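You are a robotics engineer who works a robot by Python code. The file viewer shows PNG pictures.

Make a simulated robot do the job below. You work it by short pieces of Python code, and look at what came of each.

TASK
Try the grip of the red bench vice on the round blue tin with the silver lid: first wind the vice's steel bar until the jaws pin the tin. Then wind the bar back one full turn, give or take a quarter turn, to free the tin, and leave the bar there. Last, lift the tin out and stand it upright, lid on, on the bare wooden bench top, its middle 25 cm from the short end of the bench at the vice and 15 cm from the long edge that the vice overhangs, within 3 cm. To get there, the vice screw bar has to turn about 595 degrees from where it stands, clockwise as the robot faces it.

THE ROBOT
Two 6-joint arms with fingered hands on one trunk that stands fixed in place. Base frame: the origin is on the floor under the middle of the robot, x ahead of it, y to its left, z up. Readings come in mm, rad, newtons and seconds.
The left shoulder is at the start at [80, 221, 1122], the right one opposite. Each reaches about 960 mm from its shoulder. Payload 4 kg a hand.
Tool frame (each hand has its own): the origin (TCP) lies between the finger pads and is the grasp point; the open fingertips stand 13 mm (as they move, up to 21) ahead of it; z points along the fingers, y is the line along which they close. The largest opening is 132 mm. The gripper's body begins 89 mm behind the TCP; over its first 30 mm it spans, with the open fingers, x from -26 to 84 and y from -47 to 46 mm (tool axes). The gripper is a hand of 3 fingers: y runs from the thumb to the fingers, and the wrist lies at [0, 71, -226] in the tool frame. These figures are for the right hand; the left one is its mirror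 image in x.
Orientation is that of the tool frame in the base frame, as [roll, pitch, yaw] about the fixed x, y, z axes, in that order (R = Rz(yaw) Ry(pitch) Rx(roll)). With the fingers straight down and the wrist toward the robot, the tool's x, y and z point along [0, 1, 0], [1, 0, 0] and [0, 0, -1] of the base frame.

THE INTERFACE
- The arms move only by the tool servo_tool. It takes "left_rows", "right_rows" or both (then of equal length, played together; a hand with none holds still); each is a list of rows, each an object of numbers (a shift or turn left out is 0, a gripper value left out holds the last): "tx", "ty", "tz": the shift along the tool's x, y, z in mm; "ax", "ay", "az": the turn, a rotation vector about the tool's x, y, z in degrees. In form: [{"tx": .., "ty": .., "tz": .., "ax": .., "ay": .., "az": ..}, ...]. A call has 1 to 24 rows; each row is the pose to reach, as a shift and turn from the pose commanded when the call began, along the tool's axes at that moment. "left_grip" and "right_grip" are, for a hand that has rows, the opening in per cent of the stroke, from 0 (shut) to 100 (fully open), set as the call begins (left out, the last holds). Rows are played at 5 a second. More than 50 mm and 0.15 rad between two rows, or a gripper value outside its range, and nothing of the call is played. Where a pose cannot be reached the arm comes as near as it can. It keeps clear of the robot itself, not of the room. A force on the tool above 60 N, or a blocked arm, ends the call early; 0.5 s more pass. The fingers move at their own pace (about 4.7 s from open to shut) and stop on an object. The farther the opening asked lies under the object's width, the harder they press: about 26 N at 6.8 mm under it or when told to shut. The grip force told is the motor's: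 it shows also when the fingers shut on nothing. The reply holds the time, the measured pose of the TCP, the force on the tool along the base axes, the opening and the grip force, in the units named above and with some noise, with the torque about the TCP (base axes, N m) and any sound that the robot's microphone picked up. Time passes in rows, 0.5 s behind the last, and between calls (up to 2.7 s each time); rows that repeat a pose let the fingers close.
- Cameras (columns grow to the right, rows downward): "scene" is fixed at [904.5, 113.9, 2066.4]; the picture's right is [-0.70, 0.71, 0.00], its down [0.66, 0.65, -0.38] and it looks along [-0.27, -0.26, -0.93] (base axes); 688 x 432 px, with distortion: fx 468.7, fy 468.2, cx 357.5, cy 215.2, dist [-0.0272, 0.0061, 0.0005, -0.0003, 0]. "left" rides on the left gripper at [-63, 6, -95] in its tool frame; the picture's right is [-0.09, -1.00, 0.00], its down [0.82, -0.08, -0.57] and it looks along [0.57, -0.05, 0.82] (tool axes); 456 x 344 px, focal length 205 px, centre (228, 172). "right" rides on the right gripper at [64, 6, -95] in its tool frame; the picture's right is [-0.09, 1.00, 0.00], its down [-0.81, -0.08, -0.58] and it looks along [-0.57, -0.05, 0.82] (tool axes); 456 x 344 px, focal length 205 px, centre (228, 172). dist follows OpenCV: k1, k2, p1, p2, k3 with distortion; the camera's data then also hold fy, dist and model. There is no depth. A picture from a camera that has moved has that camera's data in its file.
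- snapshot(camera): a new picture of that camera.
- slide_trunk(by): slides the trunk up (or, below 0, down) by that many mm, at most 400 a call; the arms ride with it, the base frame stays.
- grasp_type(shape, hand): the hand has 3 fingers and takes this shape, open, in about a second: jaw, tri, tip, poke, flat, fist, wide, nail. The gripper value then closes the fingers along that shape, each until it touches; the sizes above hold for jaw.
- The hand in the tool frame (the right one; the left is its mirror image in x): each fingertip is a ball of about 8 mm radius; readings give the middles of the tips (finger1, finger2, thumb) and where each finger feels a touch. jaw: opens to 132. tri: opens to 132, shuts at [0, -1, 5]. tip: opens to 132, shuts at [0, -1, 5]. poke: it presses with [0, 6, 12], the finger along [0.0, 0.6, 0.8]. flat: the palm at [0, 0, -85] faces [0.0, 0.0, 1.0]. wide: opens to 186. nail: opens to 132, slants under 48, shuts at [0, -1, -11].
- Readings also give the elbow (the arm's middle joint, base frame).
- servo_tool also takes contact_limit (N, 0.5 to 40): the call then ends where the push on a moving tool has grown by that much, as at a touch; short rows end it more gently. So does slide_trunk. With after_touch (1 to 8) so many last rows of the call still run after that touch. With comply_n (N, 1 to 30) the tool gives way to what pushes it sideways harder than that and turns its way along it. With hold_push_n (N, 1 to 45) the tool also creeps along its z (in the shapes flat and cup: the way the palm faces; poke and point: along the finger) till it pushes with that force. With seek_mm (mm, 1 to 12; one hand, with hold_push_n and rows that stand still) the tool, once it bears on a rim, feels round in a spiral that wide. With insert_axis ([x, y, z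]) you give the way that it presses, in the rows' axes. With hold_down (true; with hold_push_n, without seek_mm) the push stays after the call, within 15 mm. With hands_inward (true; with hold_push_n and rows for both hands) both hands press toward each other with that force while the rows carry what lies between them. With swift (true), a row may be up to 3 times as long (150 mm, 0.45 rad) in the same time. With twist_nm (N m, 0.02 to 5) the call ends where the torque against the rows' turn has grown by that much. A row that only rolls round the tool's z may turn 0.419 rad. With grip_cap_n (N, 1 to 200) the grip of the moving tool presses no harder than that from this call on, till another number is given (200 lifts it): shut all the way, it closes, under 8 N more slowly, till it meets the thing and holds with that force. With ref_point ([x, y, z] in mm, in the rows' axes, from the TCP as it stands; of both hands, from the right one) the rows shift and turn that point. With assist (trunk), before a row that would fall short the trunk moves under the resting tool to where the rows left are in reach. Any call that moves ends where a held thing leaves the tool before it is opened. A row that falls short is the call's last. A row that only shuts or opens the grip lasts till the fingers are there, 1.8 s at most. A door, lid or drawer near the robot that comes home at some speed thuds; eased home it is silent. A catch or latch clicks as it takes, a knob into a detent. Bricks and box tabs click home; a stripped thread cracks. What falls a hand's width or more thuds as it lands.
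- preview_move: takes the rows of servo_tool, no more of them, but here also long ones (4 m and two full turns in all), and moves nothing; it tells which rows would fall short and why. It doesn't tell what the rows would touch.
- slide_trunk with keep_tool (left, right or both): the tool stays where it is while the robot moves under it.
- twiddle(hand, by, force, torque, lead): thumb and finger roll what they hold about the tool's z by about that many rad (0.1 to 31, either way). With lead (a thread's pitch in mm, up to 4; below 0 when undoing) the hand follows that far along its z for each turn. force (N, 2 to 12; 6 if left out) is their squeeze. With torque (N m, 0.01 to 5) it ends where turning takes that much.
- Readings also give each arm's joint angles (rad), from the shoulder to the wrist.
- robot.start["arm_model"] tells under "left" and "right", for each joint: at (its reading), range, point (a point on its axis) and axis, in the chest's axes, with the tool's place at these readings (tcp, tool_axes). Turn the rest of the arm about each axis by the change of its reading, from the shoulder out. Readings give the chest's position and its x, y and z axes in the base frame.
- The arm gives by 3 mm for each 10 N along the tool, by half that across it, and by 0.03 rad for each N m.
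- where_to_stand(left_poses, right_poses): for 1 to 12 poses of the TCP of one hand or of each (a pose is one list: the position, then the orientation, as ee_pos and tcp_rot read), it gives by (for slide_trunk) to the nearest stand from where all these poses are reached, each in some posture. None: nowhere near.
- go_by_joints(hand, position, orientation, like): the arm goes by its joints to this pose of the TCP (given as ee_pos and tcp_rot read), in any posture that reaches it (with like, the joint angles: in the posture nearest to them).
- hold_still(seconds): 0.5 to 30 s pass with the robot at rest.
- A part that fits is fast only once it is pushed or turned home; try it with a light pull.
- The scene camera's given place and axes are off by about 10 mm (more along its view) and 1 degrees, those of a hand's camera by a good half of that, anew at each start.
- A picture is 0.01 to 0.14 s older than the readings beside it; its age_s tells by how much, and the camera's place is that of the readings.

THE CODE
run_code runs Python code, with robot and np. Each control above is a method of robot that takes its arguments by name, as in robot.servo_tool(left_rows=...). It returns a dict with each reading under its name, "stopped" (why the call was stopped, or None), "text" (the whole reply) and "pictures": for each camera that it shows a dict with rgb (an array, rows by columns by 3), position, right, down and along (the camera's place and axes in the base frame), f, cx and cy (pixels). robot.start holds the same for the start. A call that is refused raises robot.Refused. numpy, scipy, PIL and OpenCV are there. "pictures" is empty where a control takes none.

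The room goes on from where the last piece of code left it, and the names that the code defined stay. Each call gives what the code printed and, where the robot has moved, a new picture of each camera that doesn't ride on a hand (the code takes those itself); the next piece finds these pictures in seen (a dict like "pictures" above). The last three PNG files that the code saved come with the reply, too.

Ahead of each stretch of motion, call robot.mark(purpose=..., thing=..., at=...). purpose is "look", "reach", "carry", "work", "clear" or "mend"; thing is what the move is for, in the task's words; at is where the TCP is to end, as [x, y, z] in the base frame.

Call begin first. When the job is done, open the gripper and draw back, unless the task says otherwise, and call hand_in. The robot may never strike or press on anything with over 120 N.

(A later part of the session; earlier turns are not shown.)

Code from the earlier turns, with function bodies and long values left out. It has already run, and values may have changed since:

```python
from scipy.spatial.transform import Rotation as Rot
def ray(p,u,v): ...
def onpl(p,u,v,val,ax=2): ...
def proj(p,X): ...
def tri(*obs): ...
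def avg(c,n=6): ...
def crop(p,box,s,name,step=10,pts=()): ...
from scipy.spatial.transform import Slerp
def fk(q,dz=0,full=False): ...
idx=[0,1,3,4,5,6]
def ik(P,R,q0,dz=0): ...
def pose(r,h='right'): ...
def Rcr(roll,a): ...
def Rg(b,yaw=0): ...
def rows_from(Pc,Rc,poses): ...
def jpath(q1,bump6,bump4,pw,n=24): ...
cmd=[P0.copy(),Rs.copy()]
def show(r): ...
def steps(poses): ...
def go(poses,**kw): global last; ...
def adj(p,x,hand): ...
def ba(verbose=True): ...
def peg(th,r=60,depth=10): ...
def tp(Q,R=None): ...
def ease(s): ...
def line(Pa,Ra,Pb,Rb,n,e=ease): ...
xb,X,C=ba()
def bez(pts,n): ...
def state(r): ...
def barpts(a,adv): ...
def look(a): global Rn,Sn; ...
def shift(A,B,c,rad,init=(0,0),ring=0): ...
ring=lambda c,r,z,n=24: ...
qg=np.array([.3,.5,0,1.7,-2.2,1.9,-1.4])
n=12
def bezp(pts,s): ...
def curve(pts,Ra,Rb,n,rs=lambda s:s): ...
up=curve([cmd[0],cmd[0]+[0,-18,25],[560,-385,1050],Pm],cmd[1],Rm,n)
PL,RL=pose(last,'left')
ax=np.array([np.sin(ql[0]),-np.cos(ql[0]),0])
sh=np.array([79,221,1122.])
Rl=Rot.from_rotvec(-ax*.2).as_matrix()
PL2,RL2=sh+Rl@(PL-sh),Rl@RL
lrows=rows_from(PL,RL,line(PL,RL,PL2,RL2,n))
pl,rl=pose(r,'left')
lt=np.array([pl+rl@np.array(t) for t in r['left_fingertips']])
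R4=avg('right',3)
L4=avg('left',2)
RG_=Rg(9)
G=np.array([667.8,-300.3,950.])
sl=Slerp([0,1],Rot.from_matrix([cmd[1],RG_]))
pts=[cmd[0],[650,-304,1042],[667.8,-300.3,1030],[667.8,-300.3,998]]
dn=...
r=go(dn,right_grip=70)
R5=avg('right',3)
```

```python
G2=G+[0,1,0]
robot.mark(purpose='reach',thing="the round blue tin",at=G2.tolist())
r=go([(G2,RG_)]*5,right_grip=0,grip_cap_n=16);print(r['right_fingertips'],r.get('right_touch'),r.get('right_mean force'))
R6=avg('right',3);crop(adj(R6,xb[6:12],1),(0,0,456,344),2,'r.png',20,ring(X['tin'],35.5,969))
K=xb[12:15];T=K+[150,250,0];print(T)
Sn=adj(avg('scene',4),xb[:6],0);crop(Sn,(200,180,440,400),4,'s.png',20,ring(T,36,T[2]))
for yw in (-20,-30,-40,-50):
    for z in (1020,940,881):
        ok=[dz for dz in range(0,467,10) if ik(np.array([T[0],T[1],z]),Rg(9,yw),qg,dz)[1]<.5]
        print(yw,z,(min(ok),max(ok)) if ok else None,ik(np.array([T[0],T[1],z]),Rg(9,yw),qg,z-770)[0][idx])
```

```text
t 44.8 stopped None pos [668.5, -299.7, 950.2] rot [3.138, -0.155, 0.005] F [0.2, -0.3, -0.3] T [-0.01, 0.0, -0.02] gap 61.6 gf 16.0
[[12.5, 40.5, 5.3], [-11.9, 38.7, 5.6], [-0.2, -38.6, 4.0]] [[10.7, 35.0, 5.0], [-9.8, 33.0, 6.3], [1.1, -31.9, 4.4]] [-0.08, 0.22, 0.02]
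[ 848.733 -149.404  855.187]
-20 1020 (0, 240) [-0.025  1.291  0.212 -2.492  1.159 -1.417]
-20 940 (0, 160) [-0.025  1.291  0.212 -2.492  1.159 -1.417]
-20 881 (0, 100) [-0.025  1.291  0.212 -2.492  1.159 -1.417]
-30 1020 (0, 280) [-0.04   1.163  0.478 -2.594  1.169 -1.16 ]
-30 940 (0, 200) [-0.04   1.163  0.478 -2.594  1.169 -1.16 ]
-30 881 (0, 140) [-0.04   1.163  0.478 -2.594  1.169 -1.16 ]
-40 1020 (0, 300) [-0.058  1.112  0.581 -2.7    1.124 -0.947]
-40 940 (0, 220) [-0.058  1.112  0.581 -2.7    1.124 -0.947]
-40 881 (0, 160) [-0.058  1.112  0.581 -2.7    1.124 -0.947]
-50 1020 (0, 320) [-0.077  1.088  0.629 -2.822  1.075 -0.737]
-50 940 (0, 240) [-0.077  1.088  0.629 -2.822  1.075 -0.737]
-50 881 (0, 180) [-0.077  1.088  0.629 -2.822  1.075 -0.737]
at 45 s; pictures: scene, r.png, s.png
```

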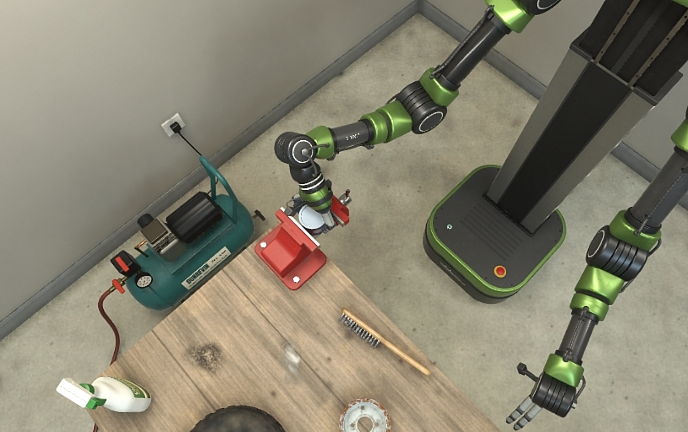

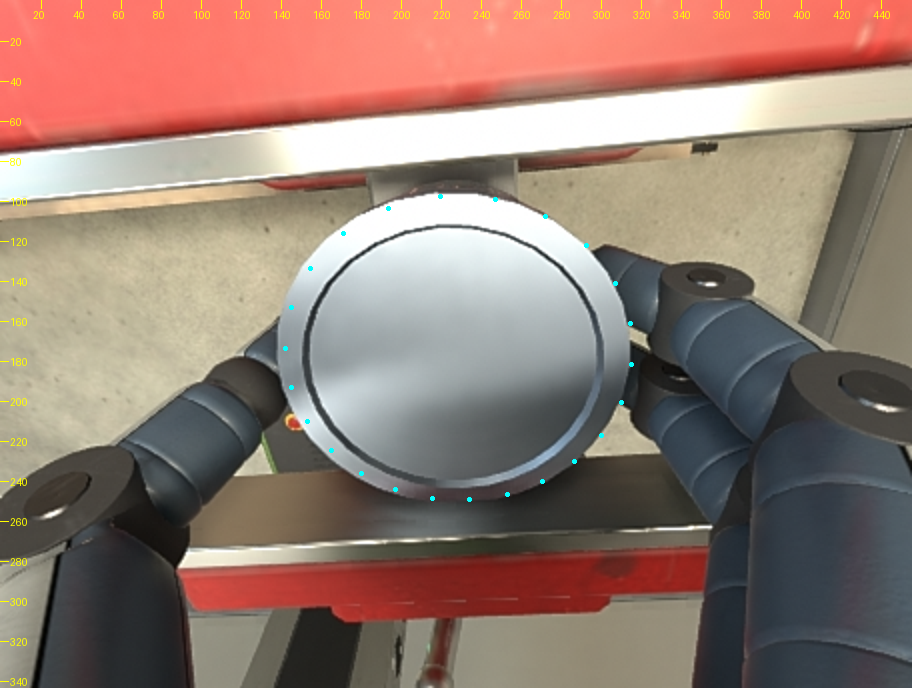

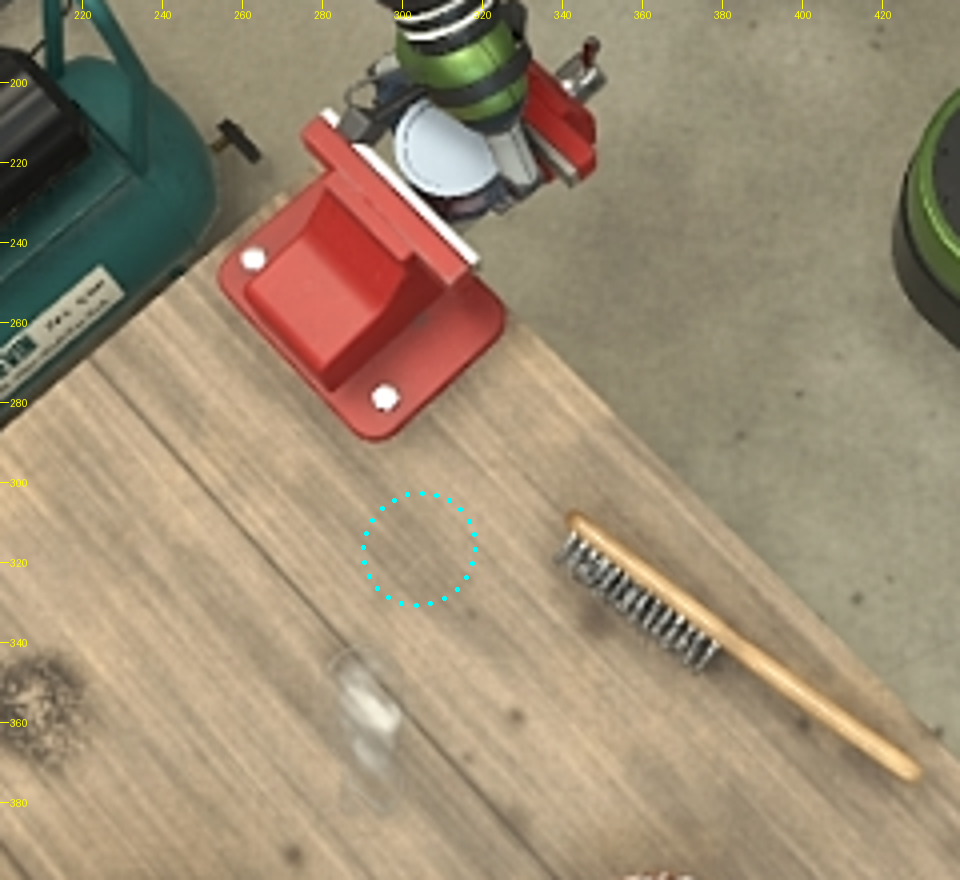

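```python
RP=Rg(9,-40);A=np.array([T[0],T[1],1003.])
lift=[(G2+[dx,0,h],RG_) for dx,h in ((1,3),(2,10),(2,21),(2,34),(2,47),(2.5,59))]
sl=Slerp([0,1],Rot.from_matrix([RG_,RP]))
pts=[lift[-1][0],lift[-1][0]+[2,2,32],[790,-190,1030],[T[0],T[1],1025],A]
ss=np.linspace(0,1,15)[1:];car=[]
for s in ss:
    P=bezp(pts,s);car.append((P,sl(np.clip((P[0]-pts[0][0])/(A[0]-pts[0][0]),0,1)).as_matrix()))
print([p[0].round().tolist() for p in car],steps(lift+car))
pv=robot.preview_move(right_rows=rows_from(*cmd,lift+car))['text'];print(pv)
assert 'every row' in pv
robot.mark(purpose='carry',thing="the round blue tin",at=[float(T[0]),float(T[1]),881])
r=go(lift+car);print(r['right_fingertips'],r.get('right_touch'),r['chest position'])
R7=avg('right',3);P7,Rr7=pose(r);tc=P7+[0,0,969-950.2]
crop(adj(R7,xb[6:12],1),(0,0,456,344),2,'r.png',20,ring(tc,35.5,tc[2]))
```

```text
[[674.0, -296.0, 1017.0], [684.0, -287.0, 1023.0], [697.0, -275.0, 1026.0], [714.0, -260.0, 1029.0], [733.0, -244.0, 1030.0], [752.0, -227.0, 1029.0], [771.0, -211.0, 1028.0], [790.0, -196.0, 1027.0], [807.0, -182.0, 1024.0], [821.0, -170.0, 1021.0], [833.0, -161.0, 1018.0], [842.0, -155.0, 1014.0], [847.0, -151.0, 1009.0], [849.0, -149.0, 1003.0]] (np.float64(25.592988006022363), 0.07596826934516905)
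every row is in reach
right fingertips at the last pose, as now bent (base frame): [[833.0, -188.0, 1000.0], [815.0, -172.0, 996.0], [874.0, -120.0, 999.0]]
t 50.0 stopped None pos [848.5, -148.6, 1002.1] rot [3.135, -0.159, -0.697] F [0.0, -0.6, -2.1] T [0.01, -0.01, 0.01] gap 60.0 gf 16.1
[[12.5, 40.5, 5.3], [-11.9, 38.7, 5.6], [0.1, -36.6, 4.6]] [[10.5, 34.2, 4.9], [-10.0, 34.4, 4.8], [0.4, -31.2, 4.3]] [4.8, 0.4, 1390.4]
at 50 s; pictures: scene, r.png
```

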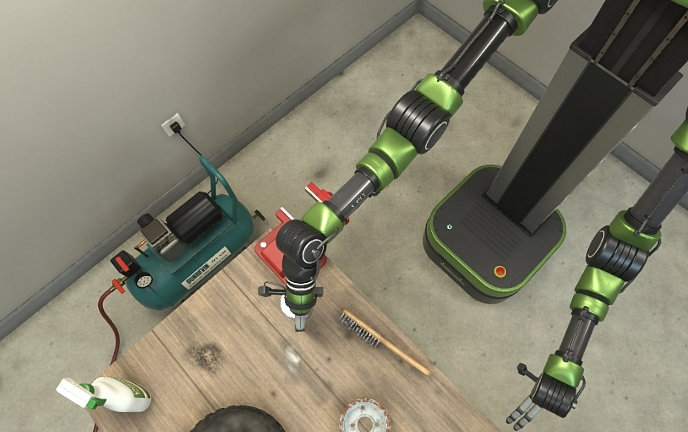

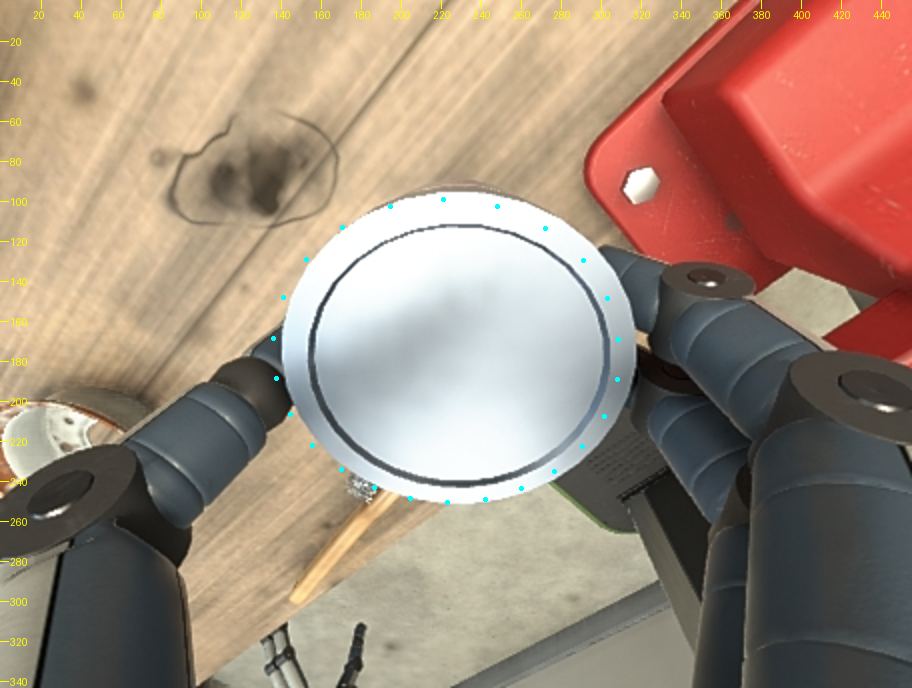

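```python
r=robot.slide_trunk(by=-109);last=r;show(r)
r=robot.slide_trunk(by=-22,contact_limit=3);last=r;show(r);print(r['right_fingertips'],r.get('right_touch'),r['right_joint angles'],r['chest position'])
cmd[0],cmd[1]=pose(r)
R8=avg('right',3);tc=cmd[0]+[0,0,969-950.2]
crop(adj(R8,xb[6:12],1),(0,0,456,344),2,'r.png',20,ring(tc,35.5,tc[2]))
```

```text
t 51.9 stopped None pos [849.0, -149.6, 895.3] rot [3.135, -0.159, -0.697] F [-0.6, 0.3, -2.4] T [0.01, -0.03, 0.01] gap 60.0 gf 16.2
t 53.4 stopped the force on the tool changed by as much as was asked; the commanded pose is now the measured one pos [846.8, -149.6, 888.2] rot [3.135, -0.157, -0.695] F [-0.8, 0.6, -0.9] T [-0.02, 0.04, 0.02] gap 60.1 gf 16.1
[[12.5, 40.5, 5.3], [-11.9, 38.7, 5.6], [0.1, -36.6, 4.6]] [[9.8, 34.3, 4.9], [-9.6, 34.0, 5.2], [1.5, -31.0, 3.3]] [-0.059, 1.089, 0.0, 0.532, -2.69, 1.059, -0.983] [4.5, -0.1, 1276.1]
at 53 s; pictures: scene, r.png
```

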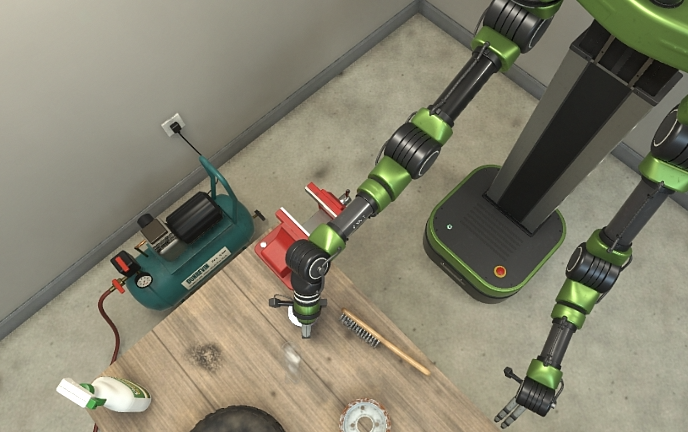

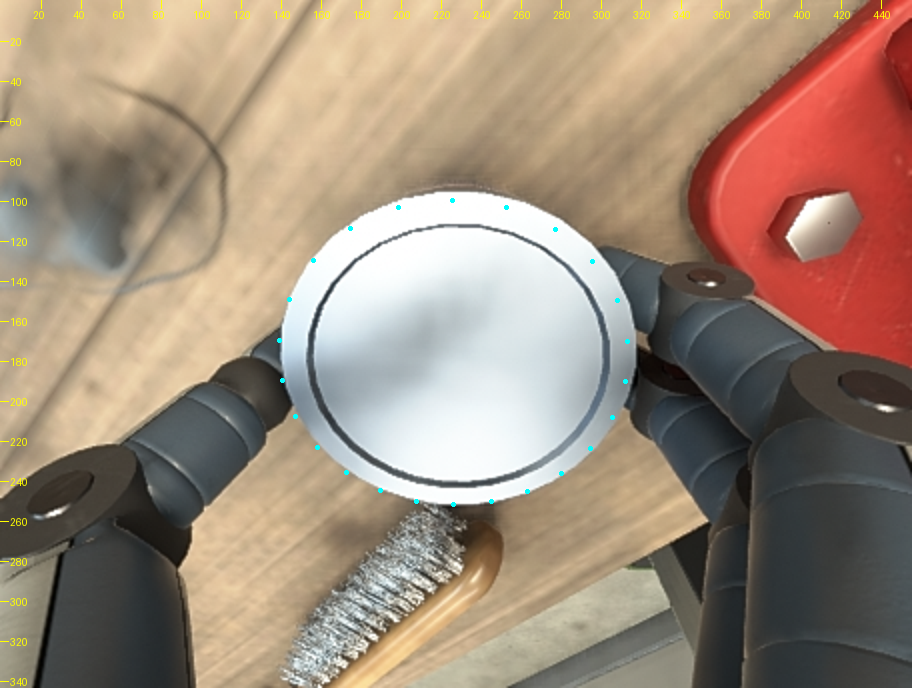

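```python
a7,a8=adj(R7,xb[6:12],1),adj(R8,xb[6:12],1)
print(tri((a7,165,72),(a8,108.5,73.5)),tri((a7,320,92),(a8,411,112.5),(C['S'],295.7,278.9)))
r=robot.hold_still(seconds=0.5);last=r;show(r);print(r['right_mean force'])
```

```text
(array([ 926.969, -130.337,  845.765]), [0.5, 0.5]) (array([ 800.419, -232.722,  874.65 ]), [0.9, 0.5, 1.3])
t 53.9 stopped None pos [847.1, -150.0, 888.3] rot [3.136, -0.16, -0.698] F [-0.1, -0.4, -1.1] T [0.0, 0.03, -0.02] gap 60.1 gf 16.0
[-0.24, 0.03, -1.28]
at 54 s; pictures: scene
```

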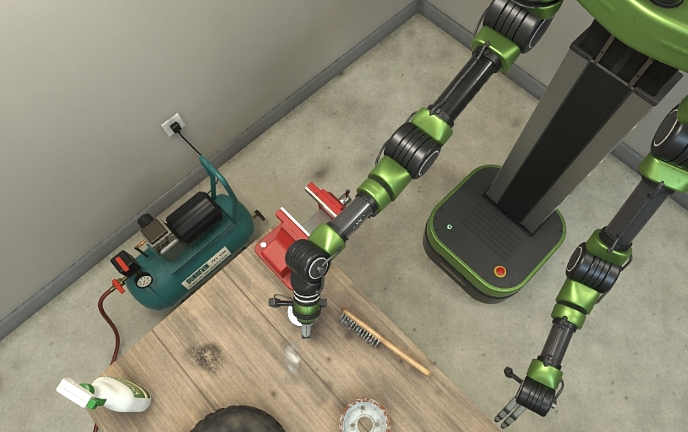

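```python
Pc=cmd[0].copy()
r=go([(Pc+[0,0,-h],cmd[1]) for h in np.arange(1.5,12.1,1.5)],contact_limit=4);print(r['right_fingertips'],r.get('right_touch'),r['chest position'])
R9=avg('right',3);tc=cmd[0]+[0,0,969-950.2]
crop(adj(R9,xb[6:12],1),(0,0,456,344),2,'r.png',20,ring(tc,35.5,tc[2]))
```

```text
t 55.1 stopped stopped in row 4 (right hand): the force on the tool changed by as much as was asked; the commanded pose now lies on the row's line, as far along as the tool got pos [849.2, -149.9, 888.4] rot [3.136, -0.158, -0.697] F [0.2, 0.3, -0.3] T [-0.03, 0.02, -0.02] gap 60.1 gf 16.0
[[12.5, 40.5, 5.3], [-11.9, 38.7, 5.6], [0.1, -36.6, 4.6]] [[9.4, 33.4, 4.9], [-10.0, 33.8, 5.0], [1.2, -32.0, 3.8]] [4.4, 0.0, 1275.9]
at 55 s; pictures: scene, r.png
```

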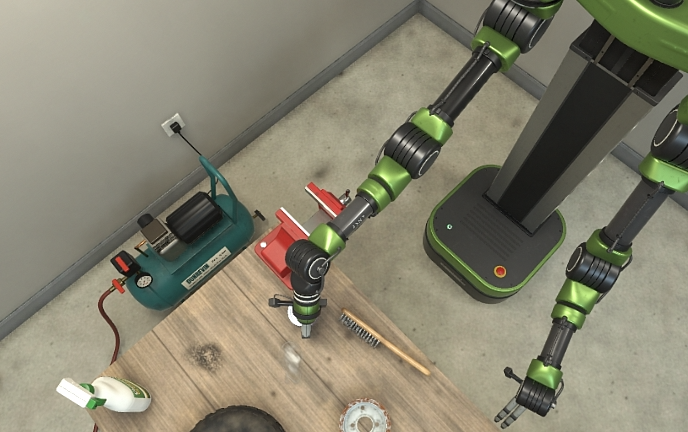

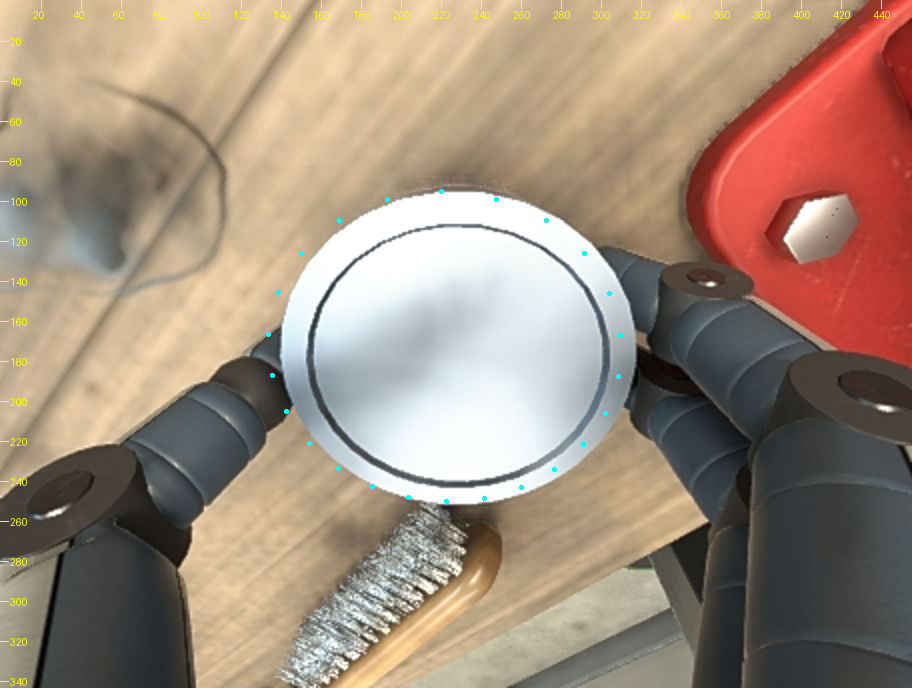

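```python
Pc=cmd[0].copy();Rc=cmd[1].copy();E=Pc+[-45,25,125]
robot.mark(purpose='clear',thing="the round blue tin",at=E.tolist())
out=[(Pc,Rc)]*4+curve([Pc,Pc+[0,0,60],Pc+[0,0,100],E],Rc,Rc,10)
pv=robot.preview_move(right_rows=rows_from(*cmd,out))['text'];print(pv);assert 'every row' in pv
r=go(out,right_grip=72);print(r.get('right_touch'))
Sf=adj(avg('scene',6),xb[:6],0);Rf=adj(avg('right',3),xb[6:12],1)
crop(Sf,(240,160,420,350),6,'s.png',10,ring(T,35.5,907)+barpts(349.5,4.4)[:4])
crop(Rf,(0,0,456,344),2,'r.png',20,ring(T,35.5,907))
```

```text
every row is in reach
right fingertips at the last pose, as now bent (base frame): [[787.0, -164.0, 1009.0], [769.0, -148.0, 1005.0], [827.0, -97.0, 1008.0]]
t 59.9 stopped None pos [803.3, -125.8, 1011.8] rot [3.137, -0.158, -0.696] F [0.3, 1.2, -0.3] T [-0.01, -0.02, 0.02] gap 94.9 gf 0.1
None
at 60 s; pictures: scene, s.png, r.png
```

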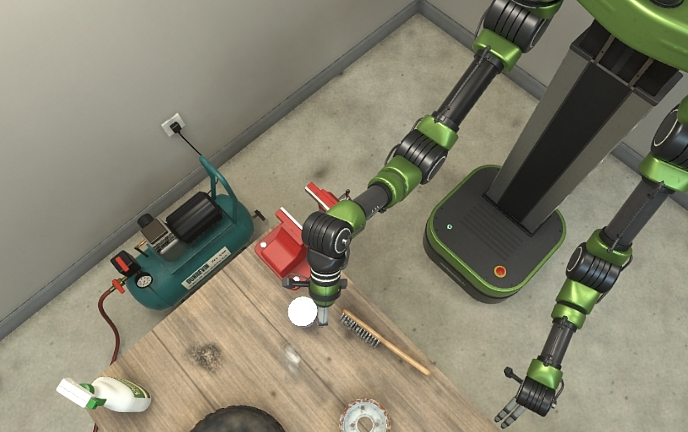

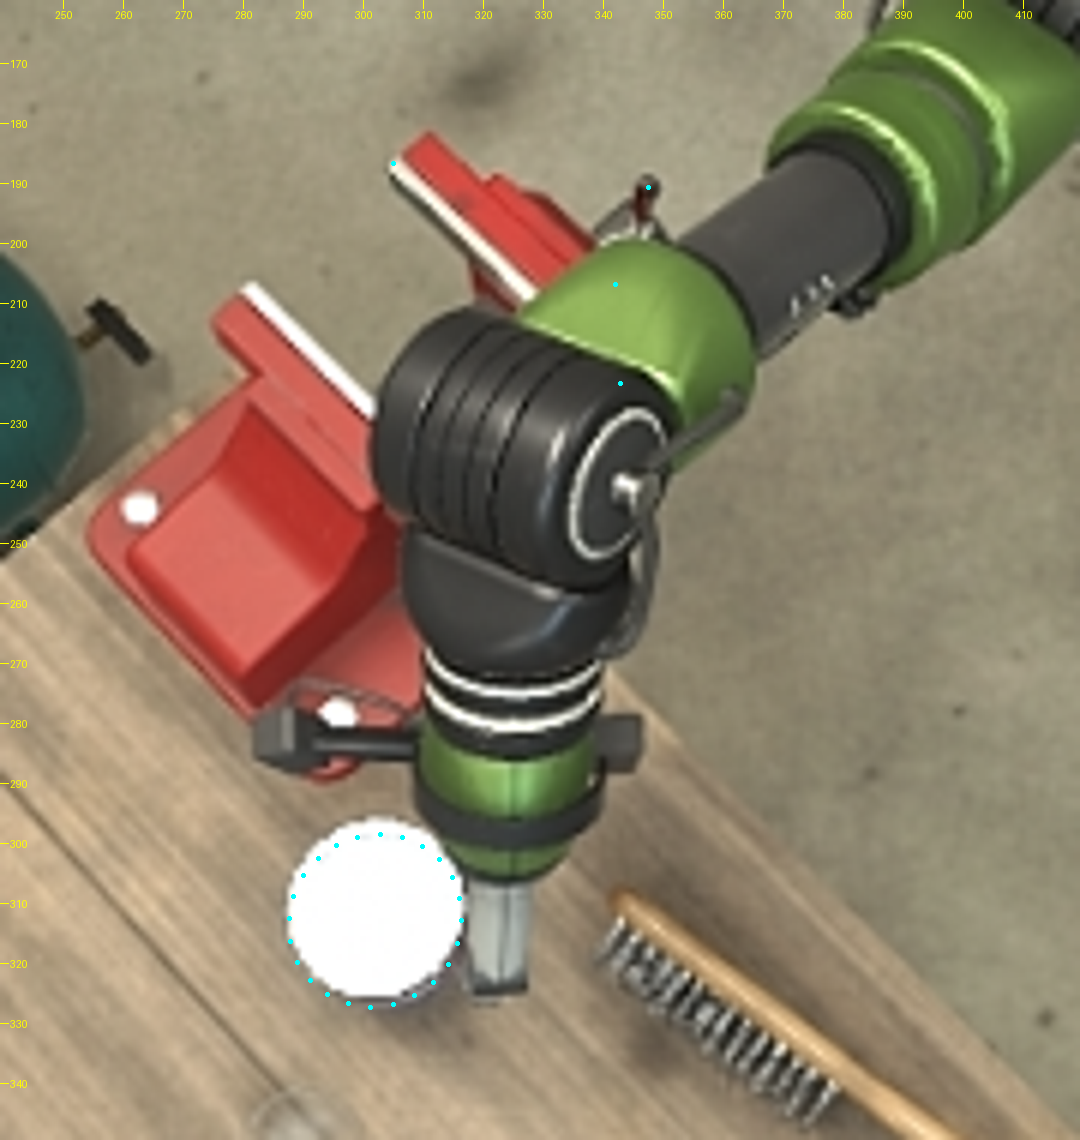

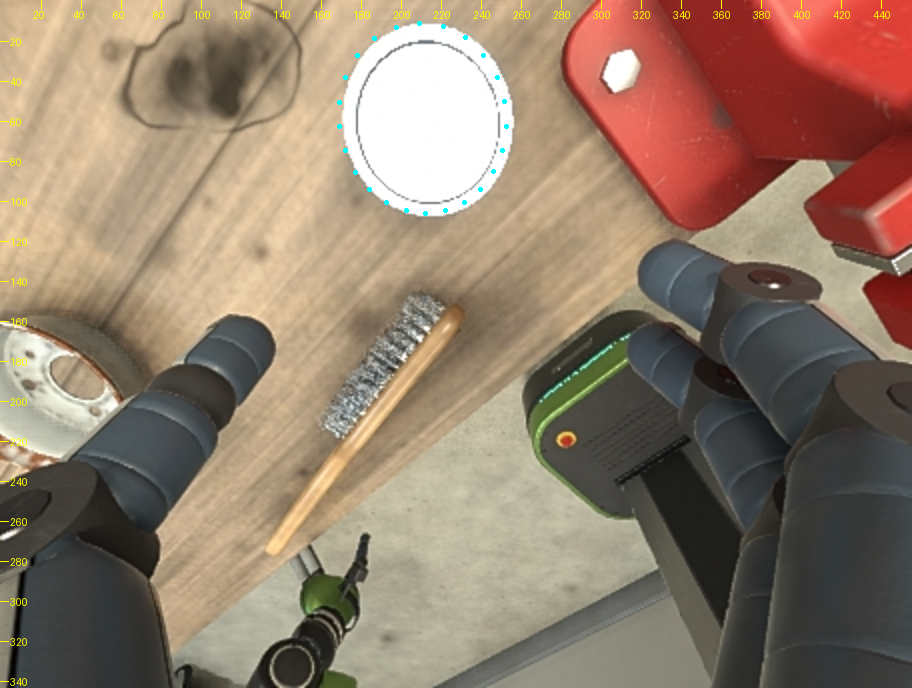

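Request:
hand_in()

```text
Handed in.
```

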